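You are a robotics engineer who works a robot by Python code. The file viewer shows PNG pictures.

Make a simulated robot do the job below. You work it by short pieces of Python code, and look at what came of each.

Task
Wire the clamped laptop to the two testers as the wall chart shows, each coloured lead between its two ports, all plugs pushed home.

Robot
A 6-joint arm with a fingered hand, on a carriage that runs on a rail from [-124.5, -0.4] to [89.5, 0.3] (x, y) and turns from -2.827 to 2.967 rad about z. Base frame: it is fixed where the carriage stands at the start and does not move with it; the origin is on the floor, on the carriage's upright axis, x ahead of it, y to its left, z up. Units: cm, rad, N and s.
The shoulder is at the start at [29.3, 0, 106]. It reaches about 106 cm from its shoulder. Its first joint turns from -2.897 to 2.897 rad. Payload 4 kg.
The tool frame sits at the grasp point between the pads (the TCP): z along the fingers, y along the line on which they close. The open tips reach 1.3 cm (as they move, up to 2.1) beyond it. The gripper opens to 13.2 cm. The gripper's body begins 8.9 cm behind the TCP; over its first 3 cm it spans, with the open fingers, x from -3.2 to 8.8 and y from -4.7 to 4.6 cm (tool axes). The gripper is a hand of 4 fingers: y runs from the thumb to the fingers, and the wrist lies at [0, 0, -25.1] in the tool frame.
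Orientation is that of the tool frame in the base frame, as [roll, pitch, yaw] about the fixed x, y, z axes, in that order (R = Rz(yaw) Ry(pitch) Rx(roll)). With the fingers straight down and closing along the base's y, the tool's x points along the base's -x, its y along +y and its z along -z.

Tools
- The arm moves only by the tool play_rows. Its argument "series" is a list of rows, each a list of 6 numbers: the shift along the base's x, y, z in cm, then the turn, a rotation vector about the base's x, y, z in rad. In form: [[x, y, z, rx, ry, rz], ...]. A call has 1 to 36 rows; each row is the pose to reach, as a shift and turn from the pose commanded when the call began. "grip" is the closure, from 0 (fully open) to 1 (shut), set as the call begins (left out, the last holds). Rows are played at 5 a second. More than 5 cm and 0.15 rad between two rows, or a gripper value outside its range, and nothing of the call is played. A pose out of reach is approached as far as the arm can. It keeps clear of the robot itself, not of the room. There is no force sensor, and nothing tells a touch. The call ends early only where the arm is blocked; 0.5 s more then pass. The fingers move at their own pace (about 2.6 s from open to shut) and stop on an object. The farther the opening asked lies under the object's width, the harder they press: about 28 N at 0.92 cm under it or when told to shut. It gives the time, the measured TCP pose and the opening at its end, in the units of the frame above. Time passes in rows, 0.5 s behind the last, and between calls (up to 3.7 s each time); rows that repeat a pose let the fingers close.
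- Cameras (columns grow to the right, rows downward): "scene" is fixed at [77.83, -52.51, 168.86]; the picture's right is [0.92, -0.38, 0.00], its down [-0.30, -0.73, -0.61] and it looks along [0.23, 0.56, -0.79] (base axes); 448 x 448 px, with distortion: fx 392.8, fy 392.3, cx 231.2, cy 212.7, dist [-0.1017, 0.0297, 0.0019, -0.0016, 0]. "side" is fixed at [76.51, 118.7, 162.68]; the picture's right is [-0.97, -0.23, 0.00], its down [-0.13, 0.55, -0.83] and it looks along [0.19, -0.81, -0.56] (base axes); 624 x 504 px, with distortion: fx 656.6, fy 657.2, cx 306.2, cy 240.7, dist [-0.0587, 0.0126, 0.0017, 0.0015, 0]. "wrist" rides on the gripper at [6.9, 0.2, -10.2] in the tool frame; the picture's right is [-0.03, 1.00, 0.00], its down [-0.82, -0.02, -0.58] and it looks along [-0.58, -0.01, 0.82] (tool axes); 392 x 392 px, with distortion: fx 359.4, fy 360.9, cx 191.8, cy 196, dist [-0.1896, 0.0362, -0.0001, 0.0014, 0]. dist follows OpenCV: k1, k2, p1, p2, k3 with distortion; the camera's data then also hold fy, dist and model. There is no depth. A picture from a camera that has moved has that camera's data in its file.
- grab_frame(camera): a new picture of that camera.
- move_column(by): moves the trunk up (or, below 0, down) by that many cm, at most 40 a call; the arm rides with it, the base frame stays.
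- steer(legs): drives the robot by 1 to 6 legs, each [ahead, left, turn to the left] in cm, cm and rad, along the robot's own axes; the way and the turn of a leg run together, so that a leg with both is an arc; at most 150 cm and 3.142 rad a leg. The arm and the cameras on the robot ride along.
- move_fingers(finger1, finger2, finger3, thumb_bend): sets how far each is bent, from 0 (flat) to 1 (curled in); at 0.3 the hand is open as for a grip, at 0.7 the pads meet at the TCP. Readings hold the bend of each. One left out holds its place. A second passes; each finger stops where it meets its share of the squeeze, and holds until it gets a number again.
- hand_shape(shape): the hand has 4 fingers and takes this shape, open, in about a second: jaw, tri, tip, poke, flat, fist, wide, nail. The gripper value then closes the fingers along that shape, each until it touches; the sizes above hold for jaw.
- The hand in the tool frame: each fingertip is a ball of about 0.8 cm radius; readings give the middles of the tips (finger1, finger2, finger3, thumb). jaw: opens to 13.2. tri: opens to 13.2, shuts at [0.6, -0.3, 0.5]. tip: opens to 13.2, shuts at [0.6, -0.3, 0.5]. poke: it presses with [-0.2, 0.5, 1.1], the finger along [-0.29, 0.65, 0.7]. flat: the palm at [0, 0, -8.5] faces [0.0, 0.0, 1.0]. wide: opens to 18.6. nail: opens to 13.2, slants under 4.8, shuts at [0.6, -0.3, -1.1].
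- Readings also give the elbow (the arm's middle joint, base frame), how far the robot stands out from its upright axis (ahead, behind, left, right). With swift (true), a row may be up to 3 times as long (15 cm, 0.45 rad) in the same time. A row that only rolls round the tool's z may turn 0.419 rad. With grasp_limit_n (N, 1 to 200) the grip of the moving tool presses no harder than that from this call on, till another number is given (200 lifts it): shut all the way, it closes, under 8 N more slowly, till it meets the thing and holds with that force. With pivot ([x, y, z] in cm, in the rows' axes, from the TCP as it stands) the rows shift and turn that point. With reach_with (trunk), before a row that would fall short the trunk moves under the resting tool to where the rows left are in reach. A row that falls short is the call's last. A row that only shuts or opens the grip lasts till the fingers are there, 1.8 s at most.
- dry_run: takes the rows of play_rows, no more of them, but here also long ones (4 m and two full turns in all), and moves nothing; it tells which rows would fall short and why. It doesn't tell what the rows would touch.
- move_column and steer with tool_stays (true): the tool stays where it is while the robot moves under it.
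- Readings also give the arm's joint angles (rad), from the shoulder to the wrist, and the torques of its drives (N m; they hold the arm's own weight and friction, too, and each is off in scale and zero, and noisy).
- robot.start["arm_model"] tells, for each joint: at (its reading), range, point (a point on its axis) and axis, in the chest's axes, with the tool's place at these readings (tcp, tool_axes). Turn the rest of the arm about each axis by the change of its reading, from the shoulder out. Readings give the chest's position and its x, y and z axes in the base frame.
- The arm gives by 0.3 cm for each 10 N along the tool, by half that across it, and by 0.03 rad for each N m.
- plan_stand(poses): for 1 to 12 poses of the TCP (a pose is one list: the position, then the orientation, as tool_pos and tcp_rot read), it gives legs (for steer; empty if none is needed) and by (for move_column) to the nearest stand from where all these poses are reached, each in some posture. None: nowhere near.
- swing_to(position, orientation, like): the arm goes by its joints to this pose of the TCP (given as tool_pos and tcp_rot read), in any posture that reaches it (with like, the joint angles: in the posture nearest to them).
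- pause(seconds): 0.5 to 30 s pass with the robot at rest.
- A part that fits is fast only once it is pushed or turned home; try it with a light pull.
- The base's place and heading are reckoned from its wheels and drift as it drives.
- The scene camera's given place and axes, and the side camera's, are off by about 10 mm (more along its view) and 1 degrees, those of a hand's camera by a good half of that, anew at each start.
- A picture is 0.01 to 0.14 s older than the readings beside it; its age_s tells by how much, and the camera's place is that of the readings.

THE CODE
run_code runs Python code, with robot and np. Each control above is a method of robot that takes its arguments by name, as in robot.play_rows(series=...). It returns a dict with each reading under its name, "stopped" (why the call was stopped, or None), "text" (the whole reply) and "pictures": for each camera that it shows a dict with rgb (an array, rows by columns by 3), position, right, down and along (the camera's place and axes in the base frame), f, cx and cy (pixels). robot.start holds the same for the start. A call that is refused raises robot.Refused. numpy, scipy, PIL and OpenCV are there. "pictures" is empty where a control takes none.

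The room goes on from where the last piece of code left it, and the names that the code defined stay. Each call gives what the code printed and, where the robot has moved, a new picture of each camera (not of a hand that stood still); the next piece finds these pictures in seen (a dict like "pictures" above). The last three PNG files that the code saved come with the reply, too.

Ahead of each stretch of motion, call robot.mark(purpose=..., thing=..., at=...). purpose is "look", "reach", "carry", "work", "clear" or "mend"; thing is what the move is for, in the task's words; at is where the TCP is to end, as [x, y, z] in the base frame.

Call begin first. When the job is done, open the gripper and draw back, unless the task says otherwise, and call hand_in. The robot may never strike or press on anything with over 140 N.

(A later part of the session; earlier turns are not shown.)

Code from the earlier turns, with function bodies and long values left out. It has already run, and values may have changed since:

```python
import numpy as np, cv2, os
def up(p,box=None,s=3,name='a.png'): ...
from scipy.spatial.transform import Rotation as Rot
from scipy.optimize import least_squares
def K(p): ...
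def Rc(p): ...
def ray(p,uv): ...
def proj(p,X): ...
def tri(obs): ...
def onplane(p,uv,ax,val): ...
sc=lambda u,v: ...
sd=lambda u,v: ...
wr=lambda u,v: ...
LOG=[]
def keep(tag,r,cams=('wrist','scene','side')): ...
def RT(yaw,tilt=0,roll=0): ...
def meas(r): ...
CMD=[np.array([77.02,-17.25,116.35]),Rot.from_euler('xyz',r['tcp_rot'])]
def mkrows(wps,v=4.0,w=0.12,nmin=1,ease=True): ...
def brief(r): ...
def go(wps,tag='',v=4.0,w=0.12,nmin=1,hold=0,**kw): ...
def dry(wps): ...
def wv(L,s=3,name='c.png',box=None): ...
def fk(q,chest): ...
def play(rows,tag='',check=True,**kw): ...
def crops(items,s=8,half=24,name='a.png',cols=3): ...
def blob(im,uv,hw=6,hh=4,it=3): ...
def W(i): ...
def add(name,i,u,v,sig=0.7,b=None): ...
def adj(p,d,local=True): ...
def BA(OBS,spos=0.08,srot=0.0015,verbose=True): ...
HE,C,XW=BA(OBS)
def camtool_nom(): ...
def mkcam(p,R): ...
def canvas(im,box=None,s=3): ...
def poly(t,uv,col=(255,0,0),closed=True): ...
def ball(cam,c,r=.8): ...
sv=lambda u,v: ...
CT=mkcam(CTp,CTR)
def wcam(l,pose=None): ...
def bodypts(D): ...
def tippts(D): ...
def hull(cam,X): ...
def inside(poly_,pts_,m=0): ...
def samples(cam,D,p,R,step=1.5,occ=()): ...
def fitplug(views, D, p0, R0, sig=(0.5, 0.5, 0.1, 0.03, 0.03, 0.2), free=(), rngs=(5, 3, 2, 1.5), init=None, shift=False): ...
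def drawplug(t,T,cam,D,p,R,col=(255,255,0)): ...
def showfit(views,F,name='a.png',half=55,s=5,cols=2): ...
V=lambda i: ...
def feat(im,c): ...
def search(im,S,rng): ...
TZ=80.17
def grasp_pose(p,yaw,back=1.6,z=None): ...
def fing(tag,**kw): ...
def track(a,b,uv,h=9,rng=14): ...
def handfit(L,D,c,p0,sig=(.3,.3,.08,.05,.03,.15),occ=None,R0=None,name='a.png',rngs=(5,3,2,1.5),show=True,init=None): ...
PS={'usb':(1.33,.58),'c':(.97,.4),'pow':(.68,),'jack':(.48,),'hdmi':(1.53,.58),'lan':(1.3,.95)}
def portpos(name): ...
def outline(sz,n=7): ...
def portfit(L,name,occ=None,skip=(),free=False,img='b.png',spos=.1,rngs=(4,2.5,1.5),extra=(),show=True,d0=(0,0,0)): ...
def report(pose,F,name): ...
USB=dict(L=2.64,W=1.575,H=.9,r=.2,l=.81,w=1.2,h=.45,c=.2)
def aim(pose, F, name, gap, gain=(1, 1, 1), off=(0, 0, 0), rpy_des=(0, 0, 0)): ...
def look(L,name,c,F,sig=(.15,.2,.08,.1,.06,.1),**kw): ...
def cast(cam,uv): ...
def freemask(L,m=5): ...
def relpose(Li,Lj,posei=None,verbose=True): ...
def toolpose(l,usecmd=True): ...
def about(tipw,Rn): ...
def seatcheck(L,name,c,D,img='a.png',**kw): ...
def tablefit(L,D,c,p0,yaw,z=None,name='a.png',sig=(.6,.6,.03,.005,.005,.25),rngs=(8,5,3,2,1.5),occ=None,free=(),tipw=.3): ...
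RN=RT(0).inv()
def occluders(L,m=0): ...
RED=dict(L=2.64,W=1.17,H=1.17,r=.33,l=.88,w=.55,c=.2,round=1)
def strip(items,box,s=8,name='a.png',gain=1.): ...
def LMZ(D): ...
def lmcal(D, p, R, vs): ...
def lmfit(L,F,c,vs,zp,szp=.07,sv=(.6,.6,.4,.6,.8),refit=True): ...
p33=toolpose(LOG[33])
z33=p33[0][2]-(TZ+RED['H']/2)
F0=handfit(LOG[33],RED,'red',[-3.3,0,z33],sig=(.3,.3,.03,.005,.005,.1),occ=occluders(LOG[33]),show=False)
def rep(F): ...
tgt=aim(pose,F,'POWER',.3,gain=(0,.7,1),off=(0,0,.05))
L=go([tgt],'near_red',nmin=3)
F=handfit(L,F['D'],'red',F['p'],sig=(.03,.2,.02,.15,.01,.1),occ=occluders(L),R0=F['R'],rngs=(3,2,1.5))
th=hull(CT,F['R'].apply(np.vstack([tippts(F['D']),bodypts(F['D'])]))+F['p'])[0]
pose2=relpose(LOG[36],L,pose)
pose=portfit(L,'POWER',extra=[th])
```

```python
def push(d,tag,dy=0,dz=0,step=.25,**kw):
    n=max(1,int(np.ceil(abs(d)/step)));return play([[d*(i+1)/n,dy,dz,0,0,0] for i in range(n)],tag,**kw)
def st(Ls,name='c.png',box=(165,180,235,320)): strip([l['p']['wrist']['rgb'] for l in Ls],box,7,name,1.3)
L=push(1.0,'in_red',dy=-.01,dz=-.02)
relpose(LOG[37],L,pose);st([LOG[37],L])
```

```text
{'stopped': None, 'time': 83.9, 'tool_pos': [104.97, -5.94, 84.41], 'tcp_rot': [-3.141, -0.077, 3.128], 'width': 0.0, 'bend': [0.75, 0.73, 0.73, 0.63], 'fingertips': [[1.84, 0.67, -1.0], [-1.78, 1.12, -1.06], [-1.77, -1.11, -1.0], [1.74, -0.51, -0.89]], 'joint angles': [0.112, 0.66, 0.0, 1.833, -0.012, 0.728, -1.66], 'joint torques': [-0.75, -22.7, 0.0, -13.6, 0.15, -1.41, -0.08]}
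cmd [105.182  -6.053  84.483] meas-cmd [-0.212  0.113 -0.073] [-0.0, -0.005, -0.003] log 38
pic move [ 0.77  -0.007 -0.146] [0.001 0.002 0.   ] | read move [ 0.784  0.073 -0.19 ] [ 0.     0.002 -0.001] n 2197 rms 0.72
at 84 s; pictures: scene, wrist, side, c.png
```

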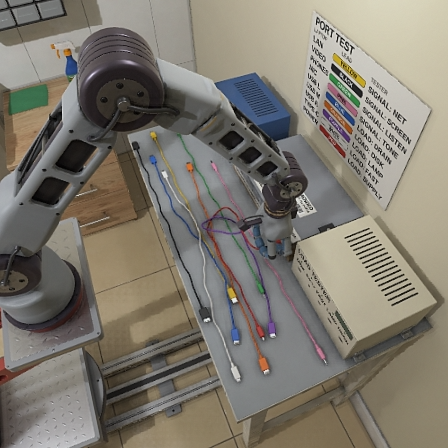

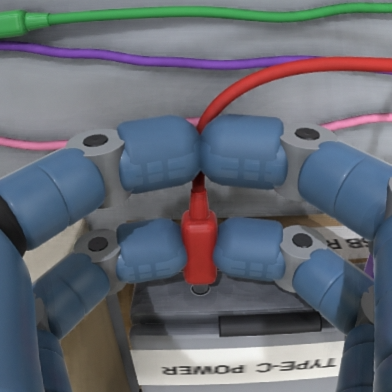

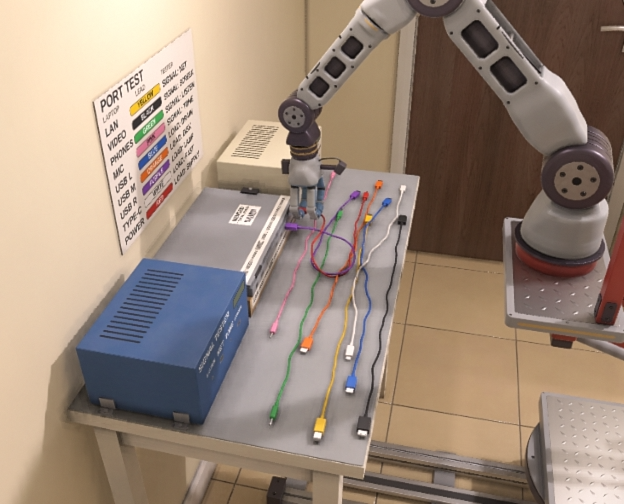

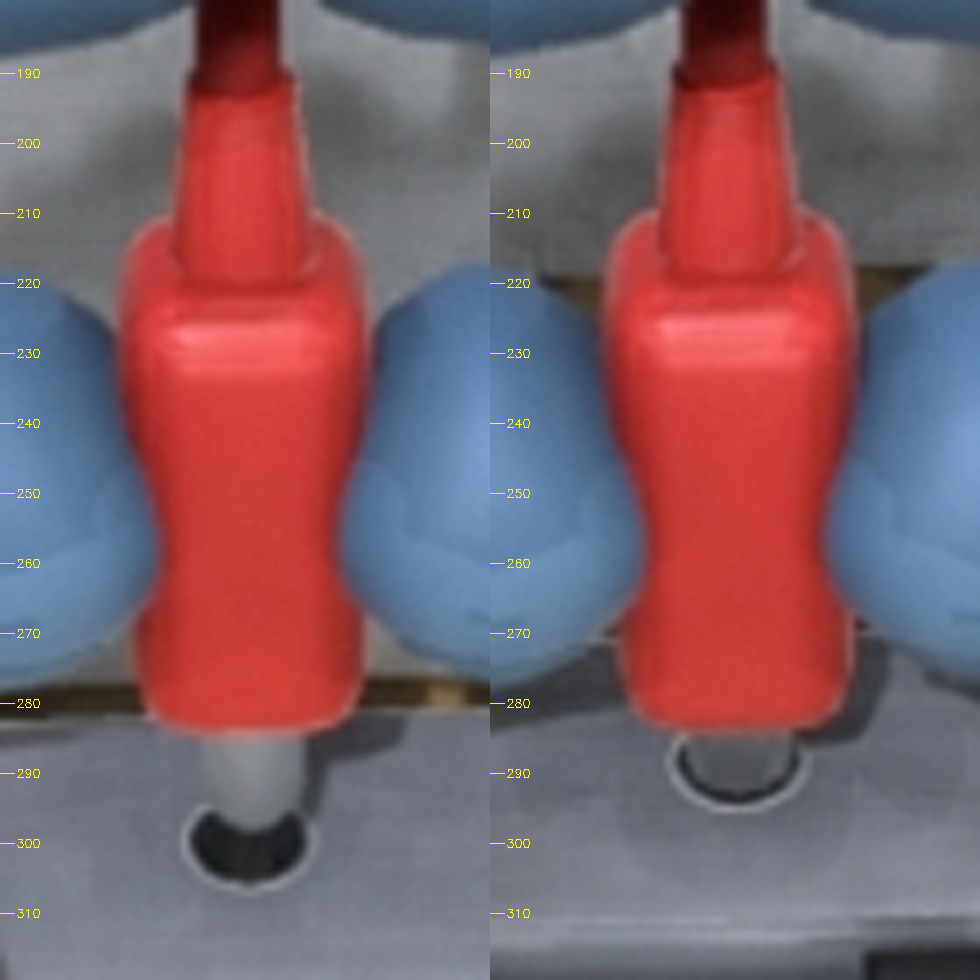

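```python
L=push(1.1,'home_red',dz=.08)
relpose(LOG[37],L,pose);st([LOG[38],L])
```

```text
{'stopped': None, 'time': 85.2, 'tool_pos': [105.5, -6.05, 84.33], 'tcp_rot': [3.141, -0.084, 3.129], 'width': 0.0, 'bend': [0.75, 0.73, 0.73, 0.63], 'fingertips': [[1.84, 0.67, -1.0], [-1.78, 1.12, -1.06], [-1.8, -1.19, -1.11], [1.74, -0.51, -0.89]], 'joint angles': [0.11, 0.672, 0.0, 1.806, -0.012, 0.747, -1.658], 'joint torques': [-1.52, -23.87, 0.02, -23.38, 0.51, -3.83, -0.07]}
cmd [106.282  -6.053  84.563] meas-cmd [-0.782  0.003 -0.233] [0.001, 0.002, -0.002] log 39
pic move [ 1.4   -0.001 -0.071] [ 0.001  0.006 -0.   ] | read move [ 1.383  0.057 -0.158] [ 0.001  0.007 -0.001] n 1807 rms 0.83
at 85 s; pictures: scene, wrist, side, c.png
```

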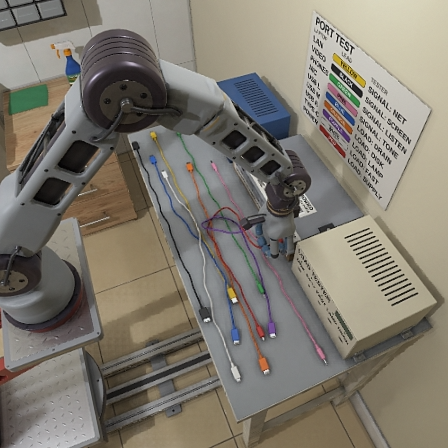

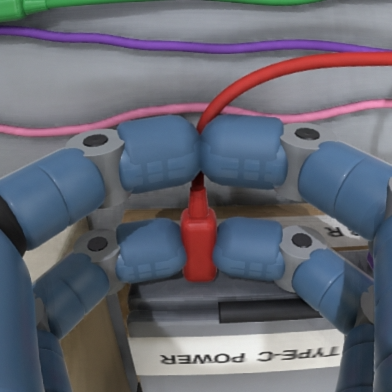

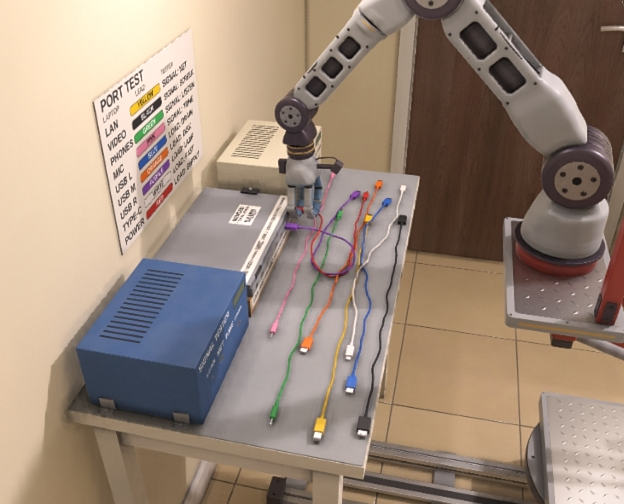

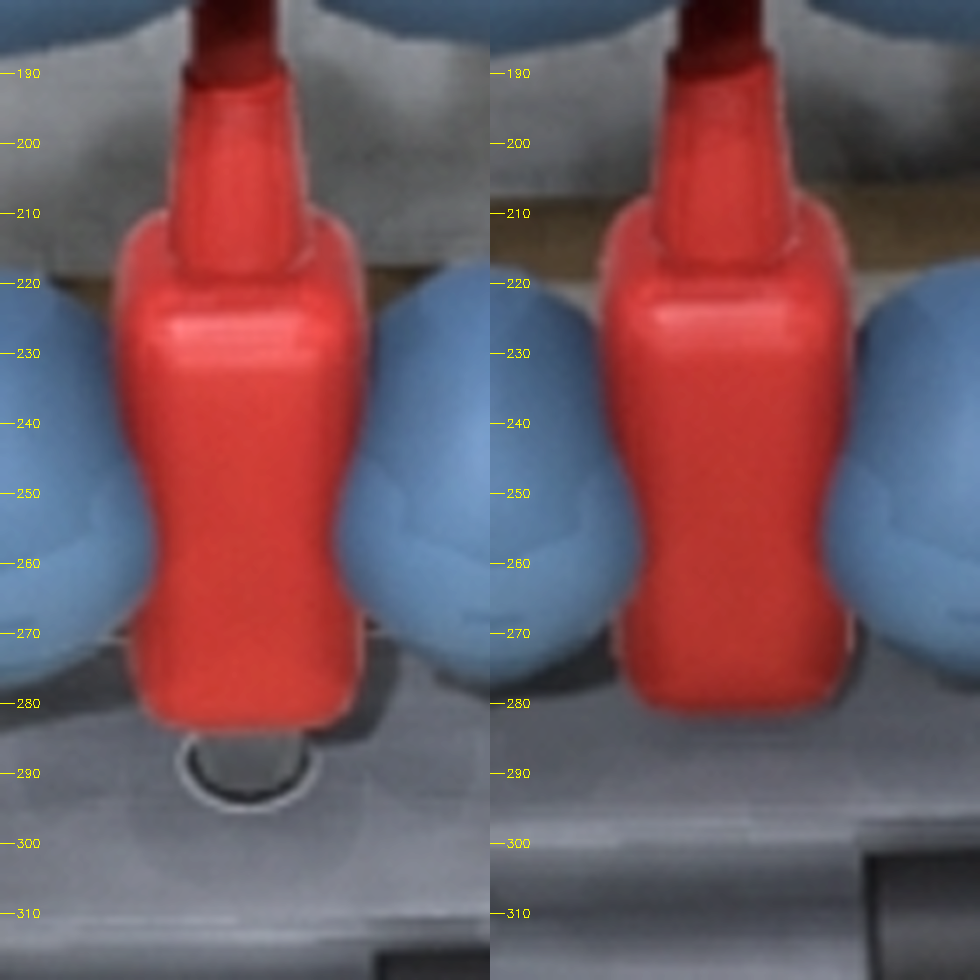

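```python
def pull(c,back,dz=-.05):
    robot.mark(purpose='work',thing='light pull on the %s plug'%c,at=(CMD[0]+[-back,0,dz]).tolist())
    L=play([[-back*.4,0,dz/2,0,0,0],[-back*.75,0,dz,0,0,0],[-back,0,dz,0,0,0]],'pull_'+c);return L
L=pull('red',1.15)
relpose(LOG[39],L);st([LOG[39],L])
up(L['p']['side'],(250,170,420,400),5,'b.png')
```

```text
{'stopped': None, 'time': 86.1, 'tool_pos': [105.38, -5.99, 84.52], 'tcp_rot': [-3.139, -0.074, 3.131], 'width': 0.0, 'bend': [0.75, 0.73, 0.73, 0.63], 'fingertips': [[1.84, 0.67, -1.0], [-1.78, 1.12, -1.06], [-1.8, -1.19, -1.11], [1.74, -0.51, -0.89]], 'joint angles': [0.112, 0.661, 0.0, 1.822, -0.012, 0.73, -1.66], 'joint torques': [-0.38, -20.19, -0.04, -4.26, -0.09, 1.67, 0.06]}
cmd [105.132  -6.053  84.513] meas-cmd [0.248 0.063 0.007] [-0.002, -0.008, -0.0] log 40
pic move [-0.101 -0.008  0.054] [-0.002 -0.008  0.001] | read move [-0.056 -0.01   0.16 ] [-0.002 -0.01   0.001] n 2422 rms 0.47
at 86 s; pictures: scene, wrist, side, c.png, b.png
```

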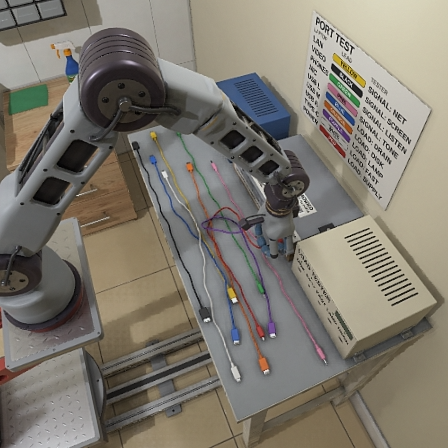

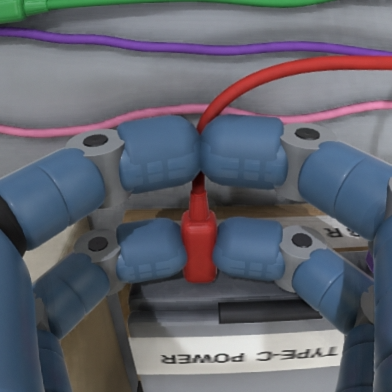

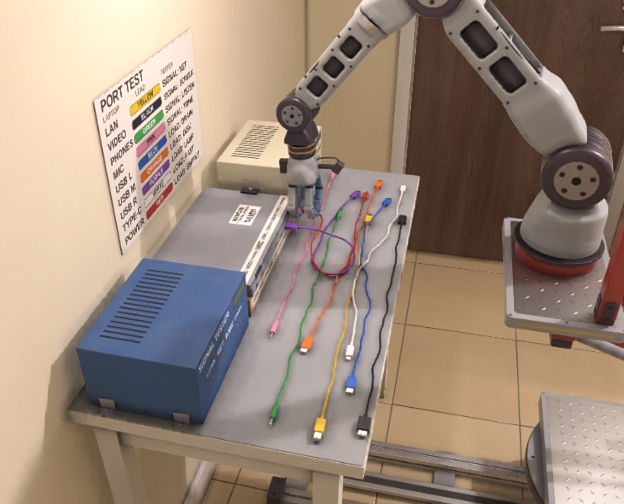

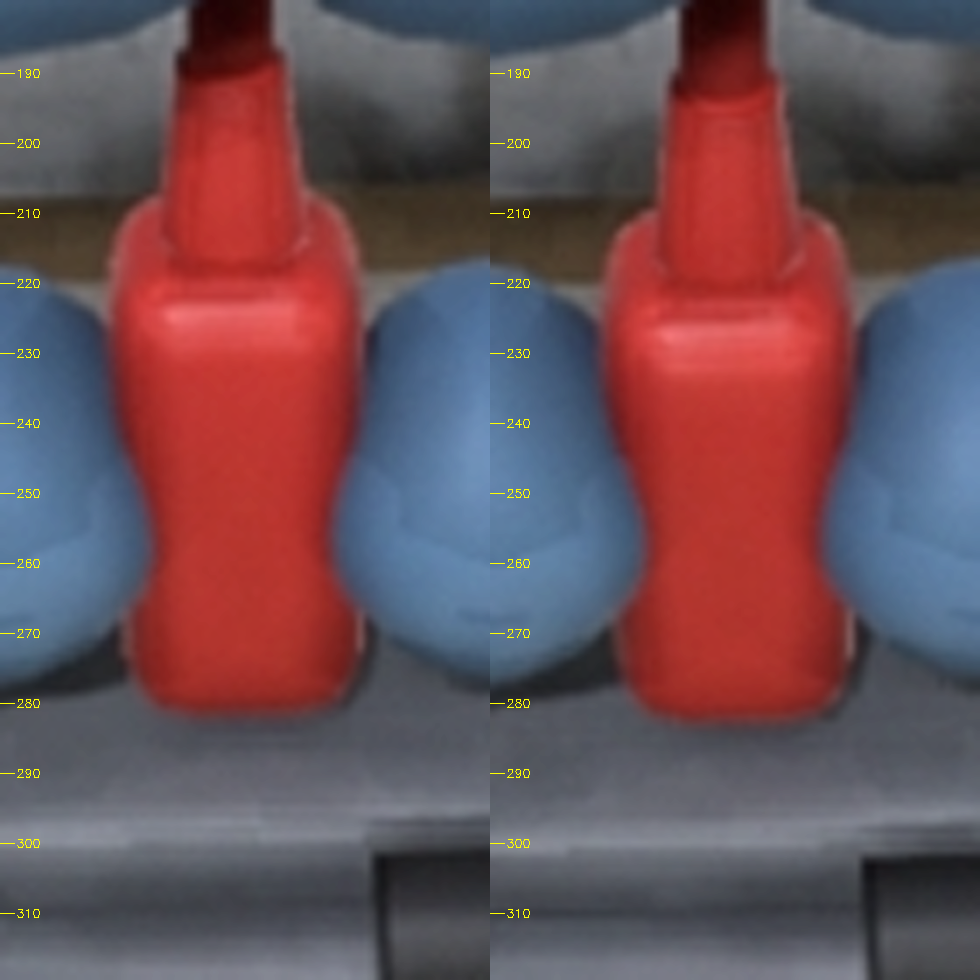

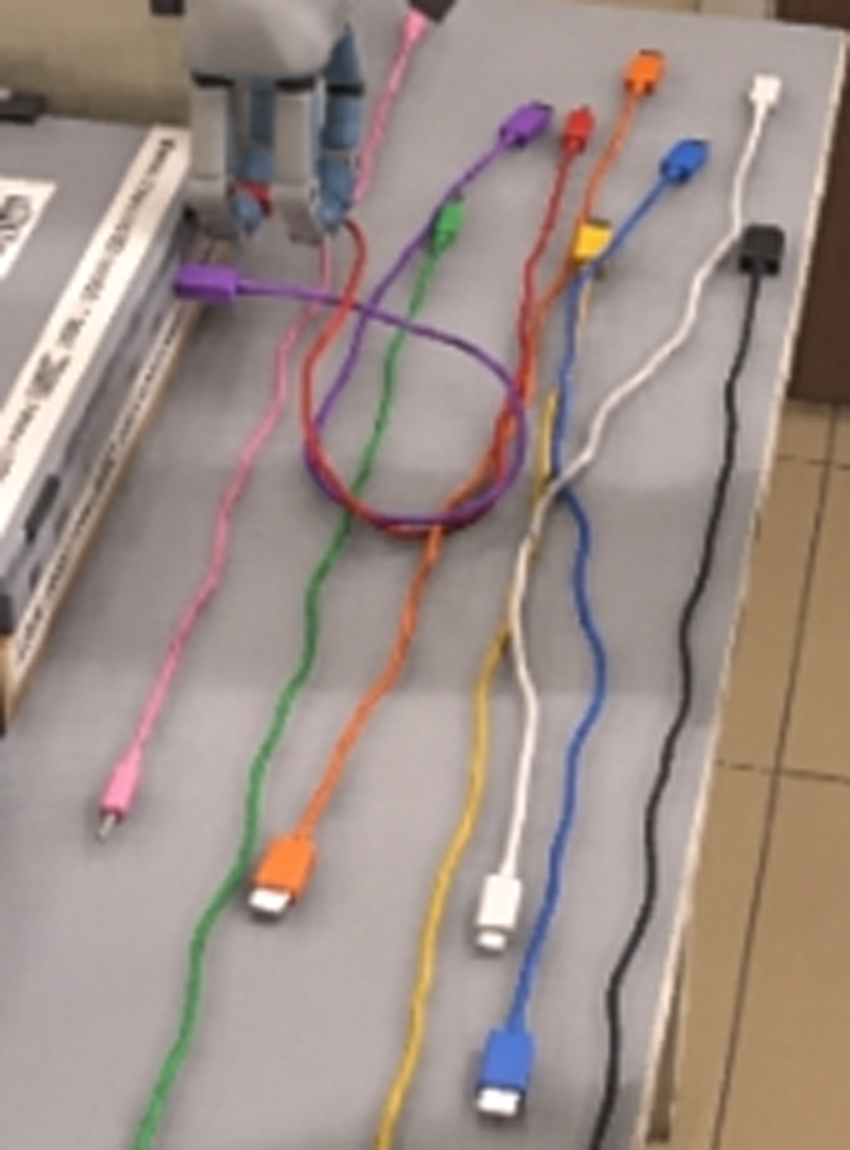

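```python
def release(c,port,grip,up_=3.5,wait=2):
    robot.mark(purpose='clear',thing='%s plug in %s'%(c,port),at=(CMD[0]+[-1.2,0,up_]).tolist())
    return play([[.2,0,0,0,0,0]]*wait+[[.15,0,.3,0,0,0],[0,0,1.2,0,0,0],[-.5,0,2.4,0,0,0],[-1.2,0,up_,0,0,0]],'off_'+c,grip=grip,grasp_limit_n=5)
L=release('red','laptop POWER',.84,4.5);wv(L,3,'b.png')
s5=lambda u,v:((u+.5)/5-.5+250,(v+.5)/5-.5+170)
po=onplane(C['side'],s5(287,866),2,80.65);print(po)
g=po+[0,-2.2,0];g[2]=84.3
robot.mark(purpose='reach',thing='orange lead, left plug',at=g.tolist())
robot.hand_shape(shape='jaw')
L=go([([101.5,4,91],RT(.2)),([98,21,89.5],RT(1.15)),(g,RT(1.5))],'hover_orange',v=3.5,grip=0.83)
wv(L,3,'c.png')
Fo=tablefit(L,USB,'orange',po+[.1,1.3,0],1.5,rngs=(12,8,5,3,2,1.5))
```

```text
{'stopped': None, 'time': 87.8, 'tool_pos': [103.89, -5.96, 88.96], 'tcp_rot': [3.14, -0.08, 3.129], 'width': 2.19, 'bend': [0.69, 0.69, 0.69, 0.54], 'fingertips': [[1.78, 1.98, -1.08], [-1.75, 1.94, -1.11], [-1.84, -1.87, -1.11], [1.75, -1.92, -1.09]], 'joint angles': [0.113, 0.567, 0.0, 1.85, -0.009, 0.803, -1.667], 'joint torques': [-0.57, -19.51, -0.33, -10.2, 0.08, 0.04, 0.07]}
cmd [103.932  -6.053  89.013] meas-cmd [-0.042  0.093 -0.053] [0.002, -0.002, -0.003] log 41
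[96.566 31.719 80.65 ]
{'stopped': None, 'time': 92.4, 'tool_pos': [96.49, 29.57, 84.43], 'tcp_rot': [3.139, -0.001, -1.64], 'width': 2.38, 'bend': [0.63, 0.63, 0.63, 0.63], 'fingertips': [[1.84, 1.84, 0.5], [-1.9, 1.97, 0.53], [-1.8, -1.93, 0.49], [1.75, -2.0, 0.5]], 'joint angles': [-0.586, 0.632, 0.0, 1.895, 0.002, 0.618, -2.487], 'joint torques': [-0.99, -20.91, -0.12, -8.86, 0.02, -0.13, -0.03]}
cmd [96.566 29.519 84.3  ] meas-cmd [-0.076  0.051  0.13 ] [-0.001, 0.003, 0.002] log 42
{'L': 2.64, 'W': 1.575, 'H': 0.9, 'r': 0.2, 'l': 0.81, 'w': 1.2, 'h': 0.45, 'c': 0.2} p [96.84  32.855 80.643] rpy [-0.     0.     1.467] sd [0.02  0.01  0.027 0.005 0.005 0.006] rms 0.17
at 92 s; pictures: scene, wrist, side, b.png, c.png, a.png
```

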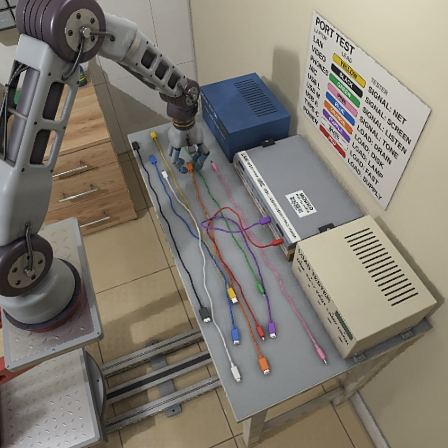

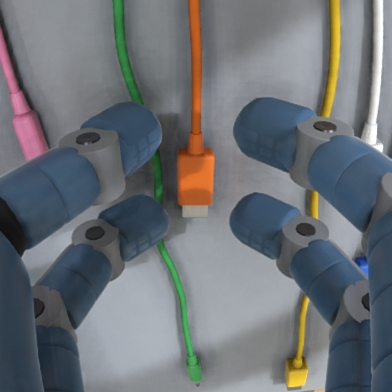

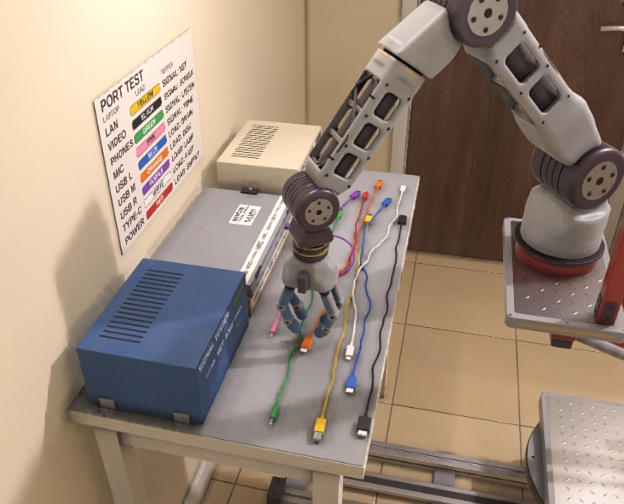

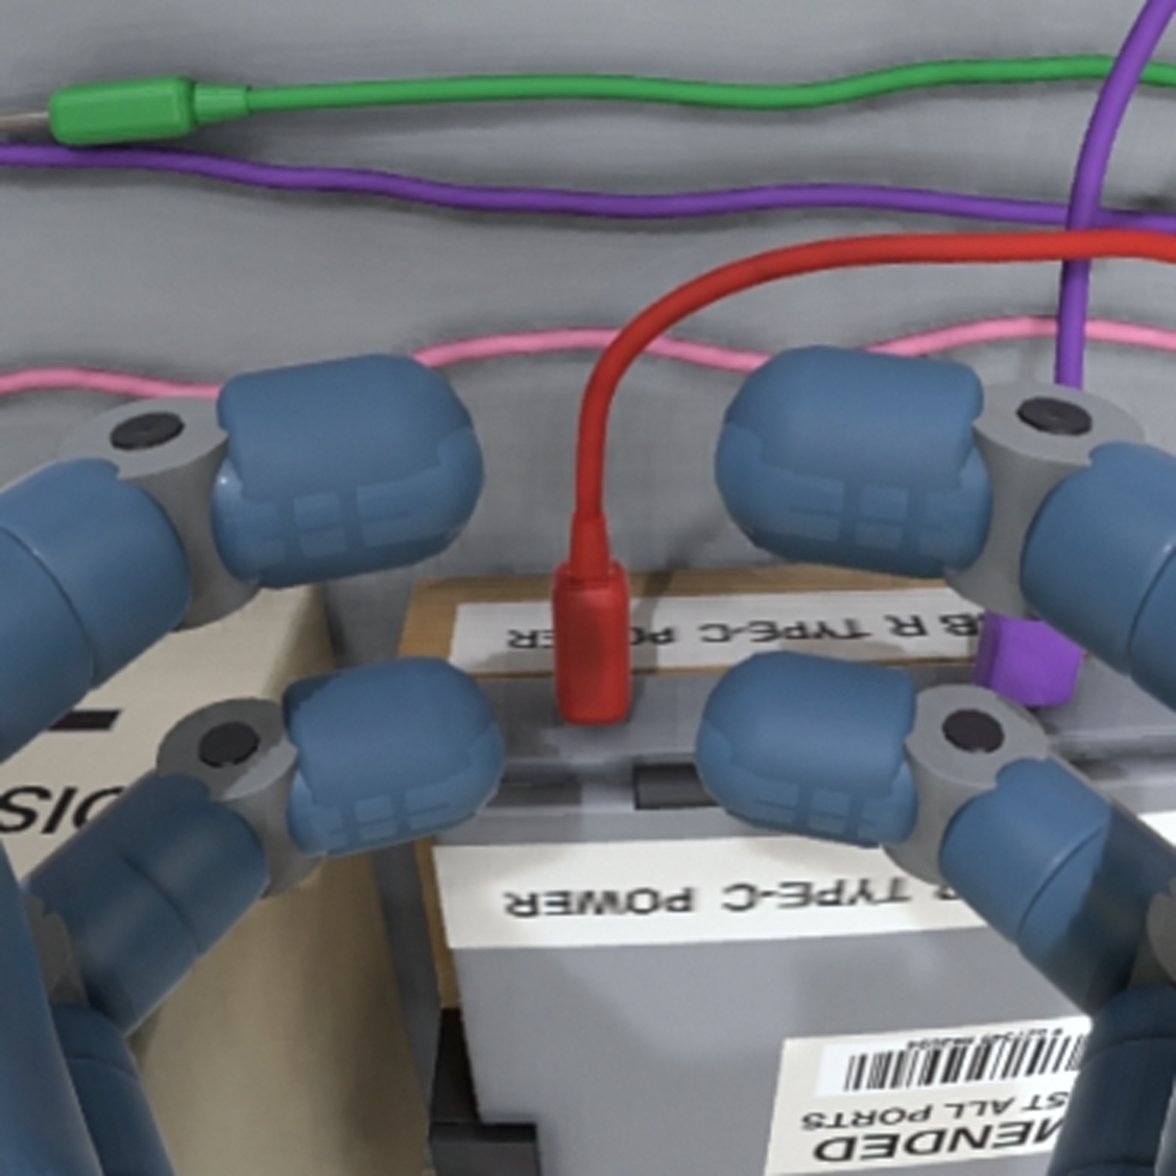

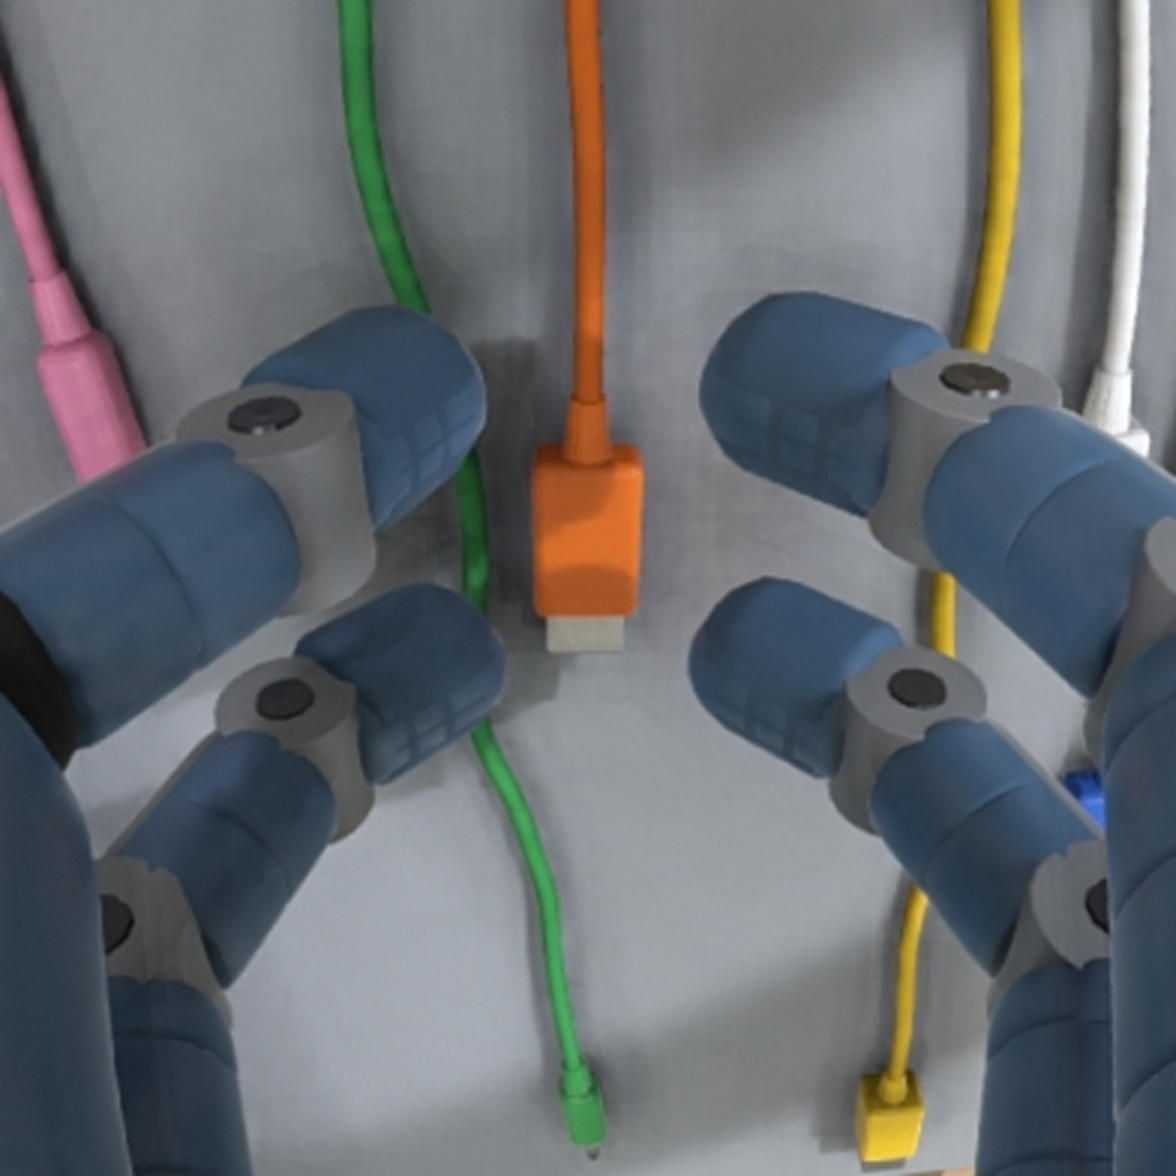

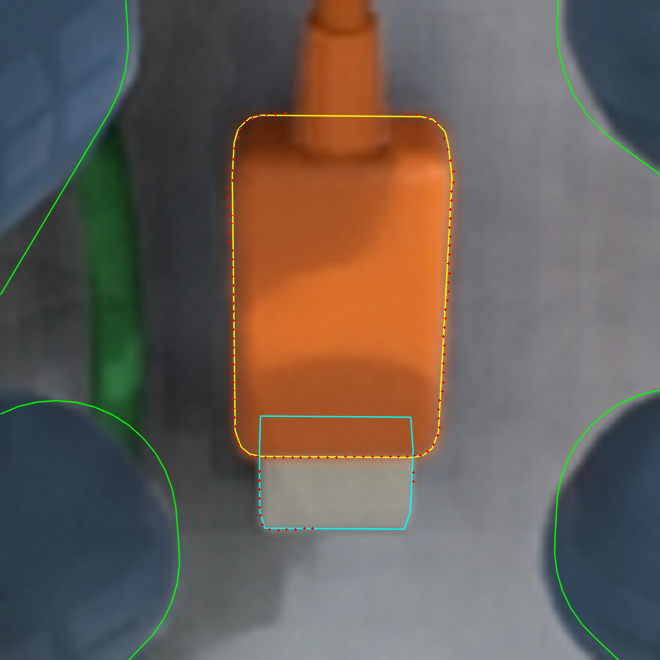

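```python
def inplug(L,F,uvs,z=None):
    cam=wcam(L)
    for uv in uvs: print(uv,F['R'].inv().apply(onplane(cam,wr(*uv),2,z or TZ+.19)-F['p']))
inplug(L,Fo,[(400,280),(468,490),(476,560),(478,600)])
g,R=grasp_pose(Fo['p'],Fo['yaw'],back=1.6,z=81.42);lf=np.array([-np.sin(Fo['yaw']),np.cos(Fo['yaw']),0]) # plug's left (= -x here)
g=g+CMD[0]-toolpose(L)[0];g[2]=81.42
robot.mark(purpose='reach',thing='orange lead, left plug',at=(g+.9*lf).tolist())
rows=[np.r_[p-CMD[0],(R*CMD[1].inv()).as_rotvec()] for p in [g+[0,0,2.1]-.05*lf,g+[0,0,1.2]-.05*lf,g+[0,0,.6],g+[0,0,.38]+.35*lf,g+[0,0,.18]+.7*lf,g+.9*lf]]
L=play(rows,'down_orange',grip=.85)
wv(L,3,'c.png')
F=handfit(L,USB,'orange',[-3.4,-.1,.85],sig=(.3,.3,.05,.02,.02,.2),occ=occluders(L),rngs=(8,5,3,2,1.5))
```

```text
(400, 280) [-5.135 -2.58  -0.284]
(468, 490) [-1.869 -1.781 -0.284]
(476, 560) [-0.61  -1.71  -0.284]
(478, 600) [ 0.159 -1.709 -0.284]
{'stopped': None, 'time': 93.8, 'tool_pos': [95.63, 29.48, 81.46], 'tcp_rot': [3.139, 0.001, -1.675], 'width': 1.96, 'bend': [0.64, 0.64, 0.64, 0.64], 'fingertips': [[1.74, 1.73, 0.45], [-1.87, 1.76, 0.5], [-1.84, -1.85, 0.51], [1.85, -1.77, 0.49]], 'joint angles': [-0.595, 0.674, 0.0, 1.92, 0.002, 0.55, -2.443], 'joint torques': [-0.75, -21.21, -0.09, -7.69, 0.02, 0.06, 0.03]}
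cmd [95.71  29.517 81.42 ] meas-cmd [-0.08  -0.037  0.04 ] [0.001, 0.002, -0.0] log 43
in hand p [-3.369 -0.103  0.837] rpy(level hand) [-0.008 -0.001  0.072] sd [0.035 0.01  0.036 0.015 0.012 0.006] rms 0.24
at 94 s; pictures: scene, wrist, side, c.png, a.png
```

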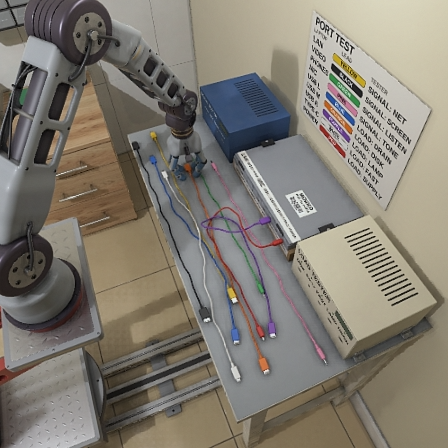

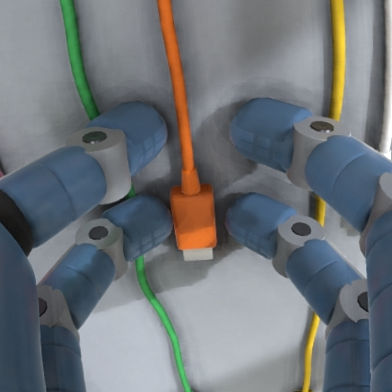

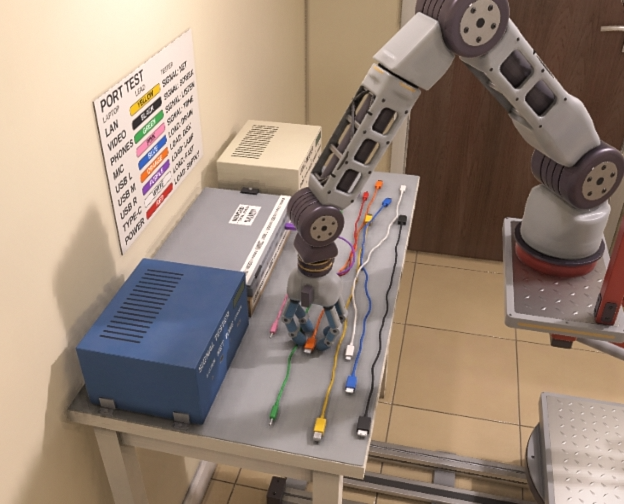

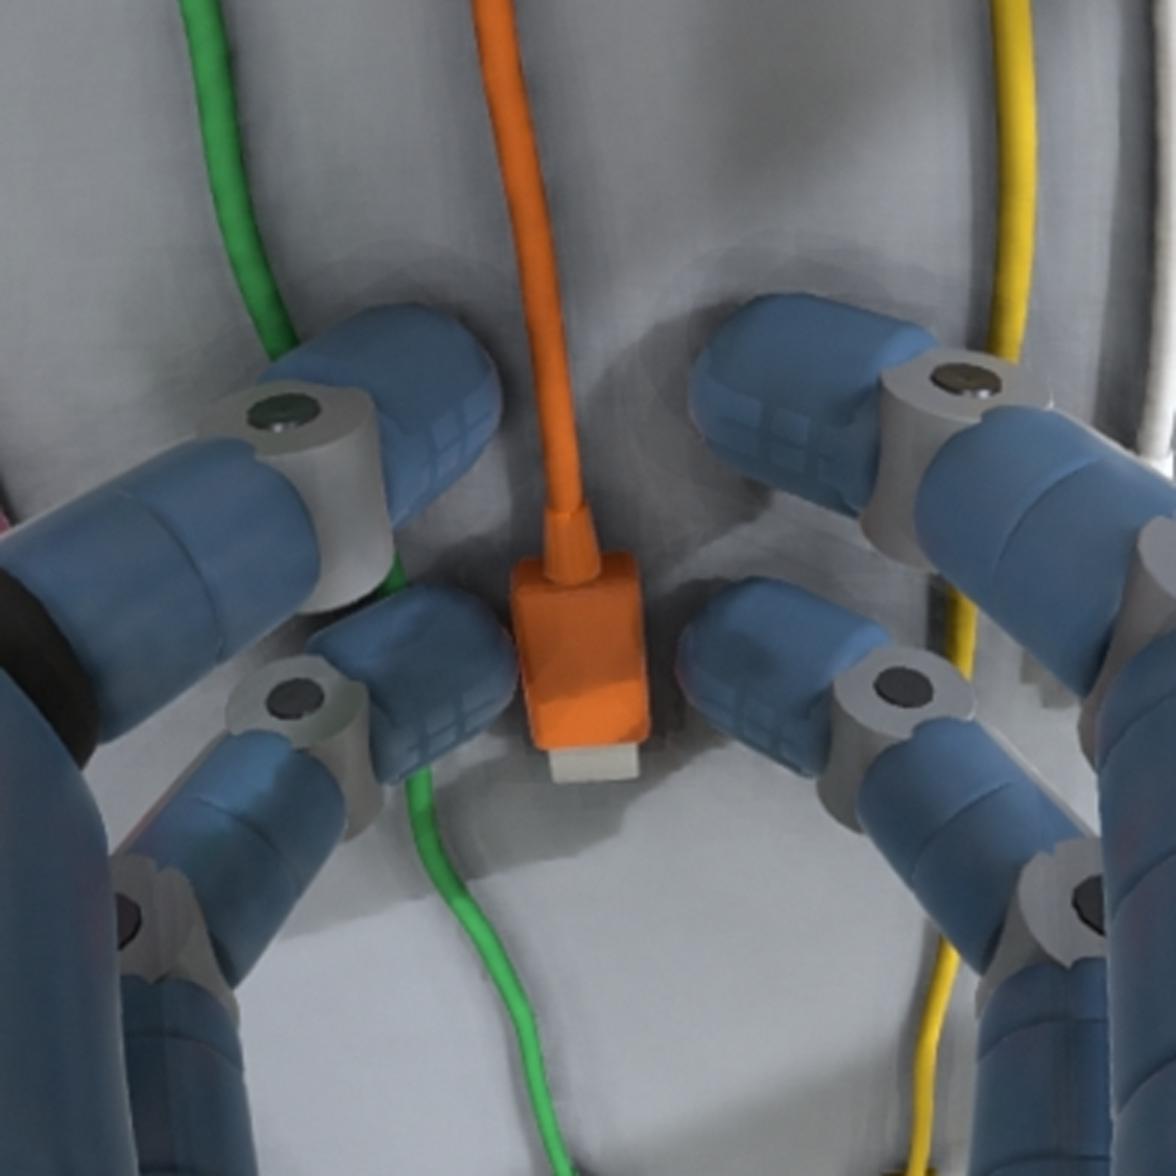

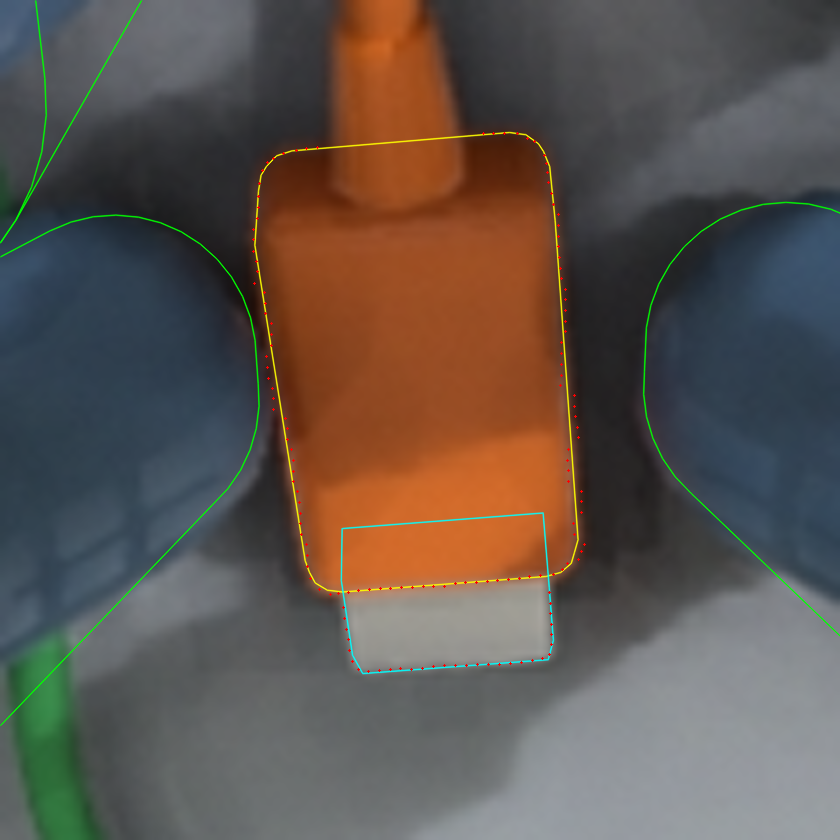

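```python
def pinch_lift(c,F,grip,hold=6,dz=-.05,lift=(.5,1.2,2.0),gain=.8,limit=5,dest=''):
    ax=F['R'].apply([1,0,0]);yo=F['p'][1]+ax[1]*(-1.8-F['p'][0])/ax[0]
    Rn=Rot.from_euler('z',F['rpy'][2]*gain)*CMD[1];pn=CMD[0]+CMD[1].apply([-1.8,yo*.5,0])-Rn.apply([-1.8,0,0])+[0,0,dz]
    r0=np.r_[pn-CMD[0],(Rn*CMD[1].inv()).as_rotvec()]
    robot.mark(purpose='carry',thing='%s lead, to %s'%(c,dest),at=(pn+[0,0,lift[-1] if lift else 0]).tolist())
    return play([r0]*hold+[r0+[0,0,h,0,0,0] for h in lift],'lift_'+c,grip=grip,grasp_limit_n=limit)
L=pinch_lift('orange',F,.92,dest='laptop USB M')
F=handfit(L,USB,'orange',[-3.4,0,.85],sig=(.3,.3,.08,.15,.1,.2),occ=occluders(L))
st([LOG[43],L],box=(165,155,235,280))
```

```text
{'stopped': None, 'time': 96.2, 'tool_pos': [95.89, 29.42, 83.27], 'tcp_rot': [3.14, 0.0, -1.616], 'width': 0.99, 'bend': [0.67, 0.66, 0.66, 0.67], 'fingertips': [[1.89, 1.35, 0.46], [-1.81, 1.55, 0.59], [-1.78, -1.38, 0.65], [1.75, -1.37, 0.45]], 'joint angles': [-0.593, 0.639, 0.0, 1.916, -0.002, 0.586, -2.503], 'joint torques': [0.03, -20.89, -0.32, -9.14, 0.06, -0.03, -0.01]}
cmd [95.921 29.498 83.37 ] meas-cmd [-0.031 -0.078 -0.1  ] [0.0, 0.002, 0.001] log 44
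in hand p [-3.469  0.012  0.921] rpy(level hand) [-0.049 -0.023  0.011] sd [0.052 0.012 0.048 0.023 0.021 0.007] rms 0.19
at 96 s; pictures: scene, wrist, side, a.png, c.png
```

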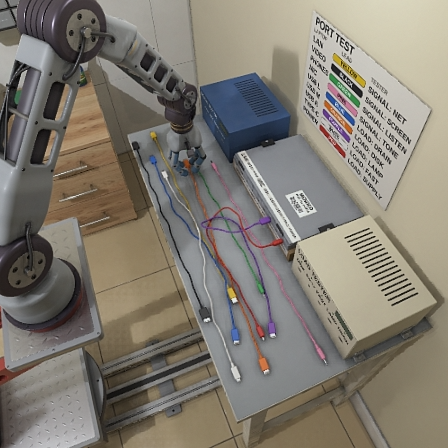

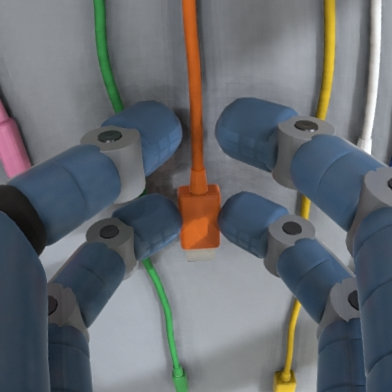

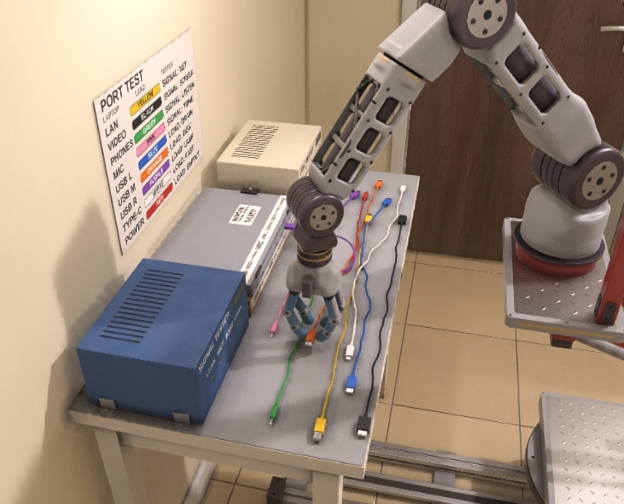

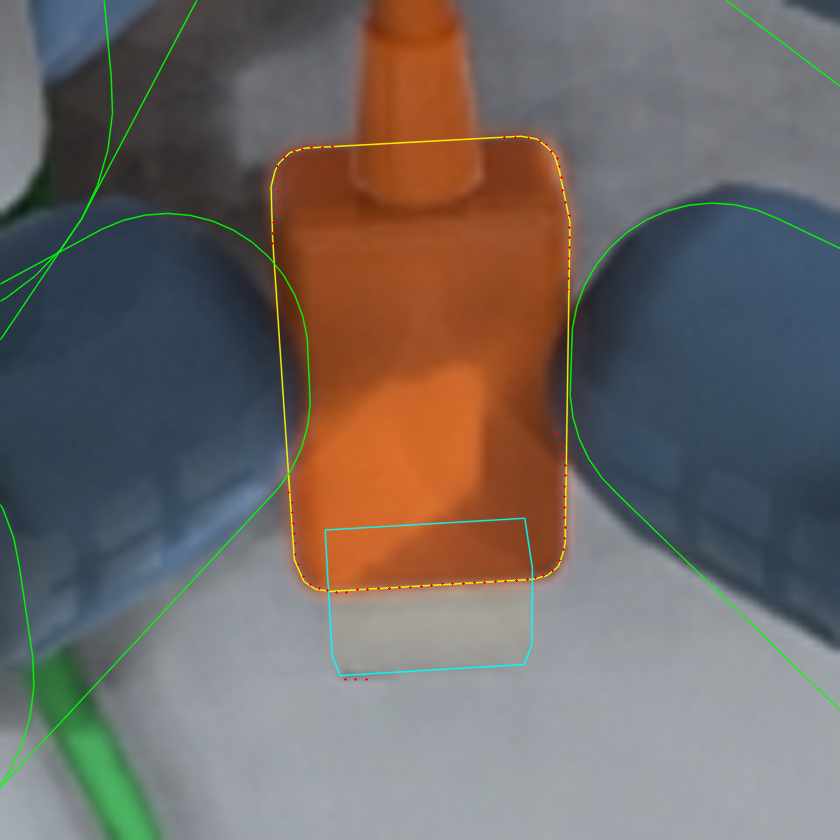

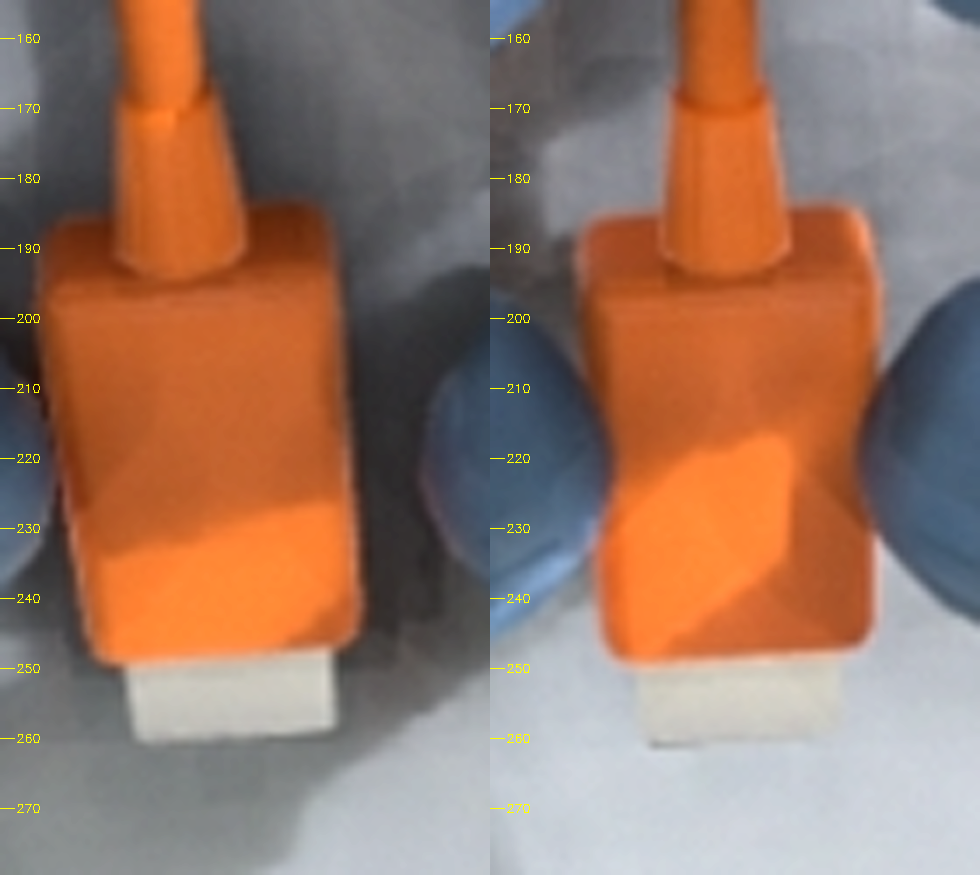

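```python
F0=handfit(LOG[43],USB,'orange',[-3.37,-.1,.84],sig=(.3,.3,.02,.005,.005,.2),occ=occluders(LOG[43]),show=False)
lmcal(USB,F0['p'],F0['R'],[170.7,194.5,248.3,259.8,184.8])
L=play([[0,-.1*i,.25*i,0,0,0] for i in range(1,6)],'firm_orange',grip=.955,grasp_limit_n=200)
F=handfit(L,USB,'orange',F['p'],sig=(.3,.3,.08,.15,.1,.2),occ=occluders(L),R0=F['R'])
st([LOG[44],L],box=(165,155,235,280))
```

```text
in hand p [-3.368 -0.101  0.838] rpy(level hand) [-0.001 -0.     0.073] sd [0.018 0.01  0.018 0.005 0.005 0.006] rms 0.24
marks x [-3.607 -2.664 -0.047  0.815 -2.584]
{'stopped': None, 'time': 98.0, 'tool_pos': [95.8, 29.12, 84.54], 'tcp_rot': [3.14, 0.0, -1.616], 'width': 0.65, 'bend': [0.69, 0.69, 0.69, 0.68], 'fingertips': [[1.78, 1.13, 0.51], [-1.91, 0.96, 0.51], [-1.76, -1.12, 0.56], [1.83, -1.07, 0.52]], 'joint angles': [-0.586, 0.613, 0.0, 1.923, 0.0, 0.607, -2.51], 'joint torques': [-0.65, -20.5, -0.31, -9.49, -0.01, 0.0, 0.06]}
cmd [95.921 28.998 84.62 ] meas-cmd [-0.121  0.122 -0.08 ] [0.0, 0.002, 0.001] log 45
in hand p [-3.185  0.09   0.944] rpy(level hand) [ 0.001 -0.055  0.004] sd [0.175 0.233 0.079 0.081 0.092 0.1  ] rms 0.28
at 98 s; pictures: scene, wrist, side, a.png, c.png
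```

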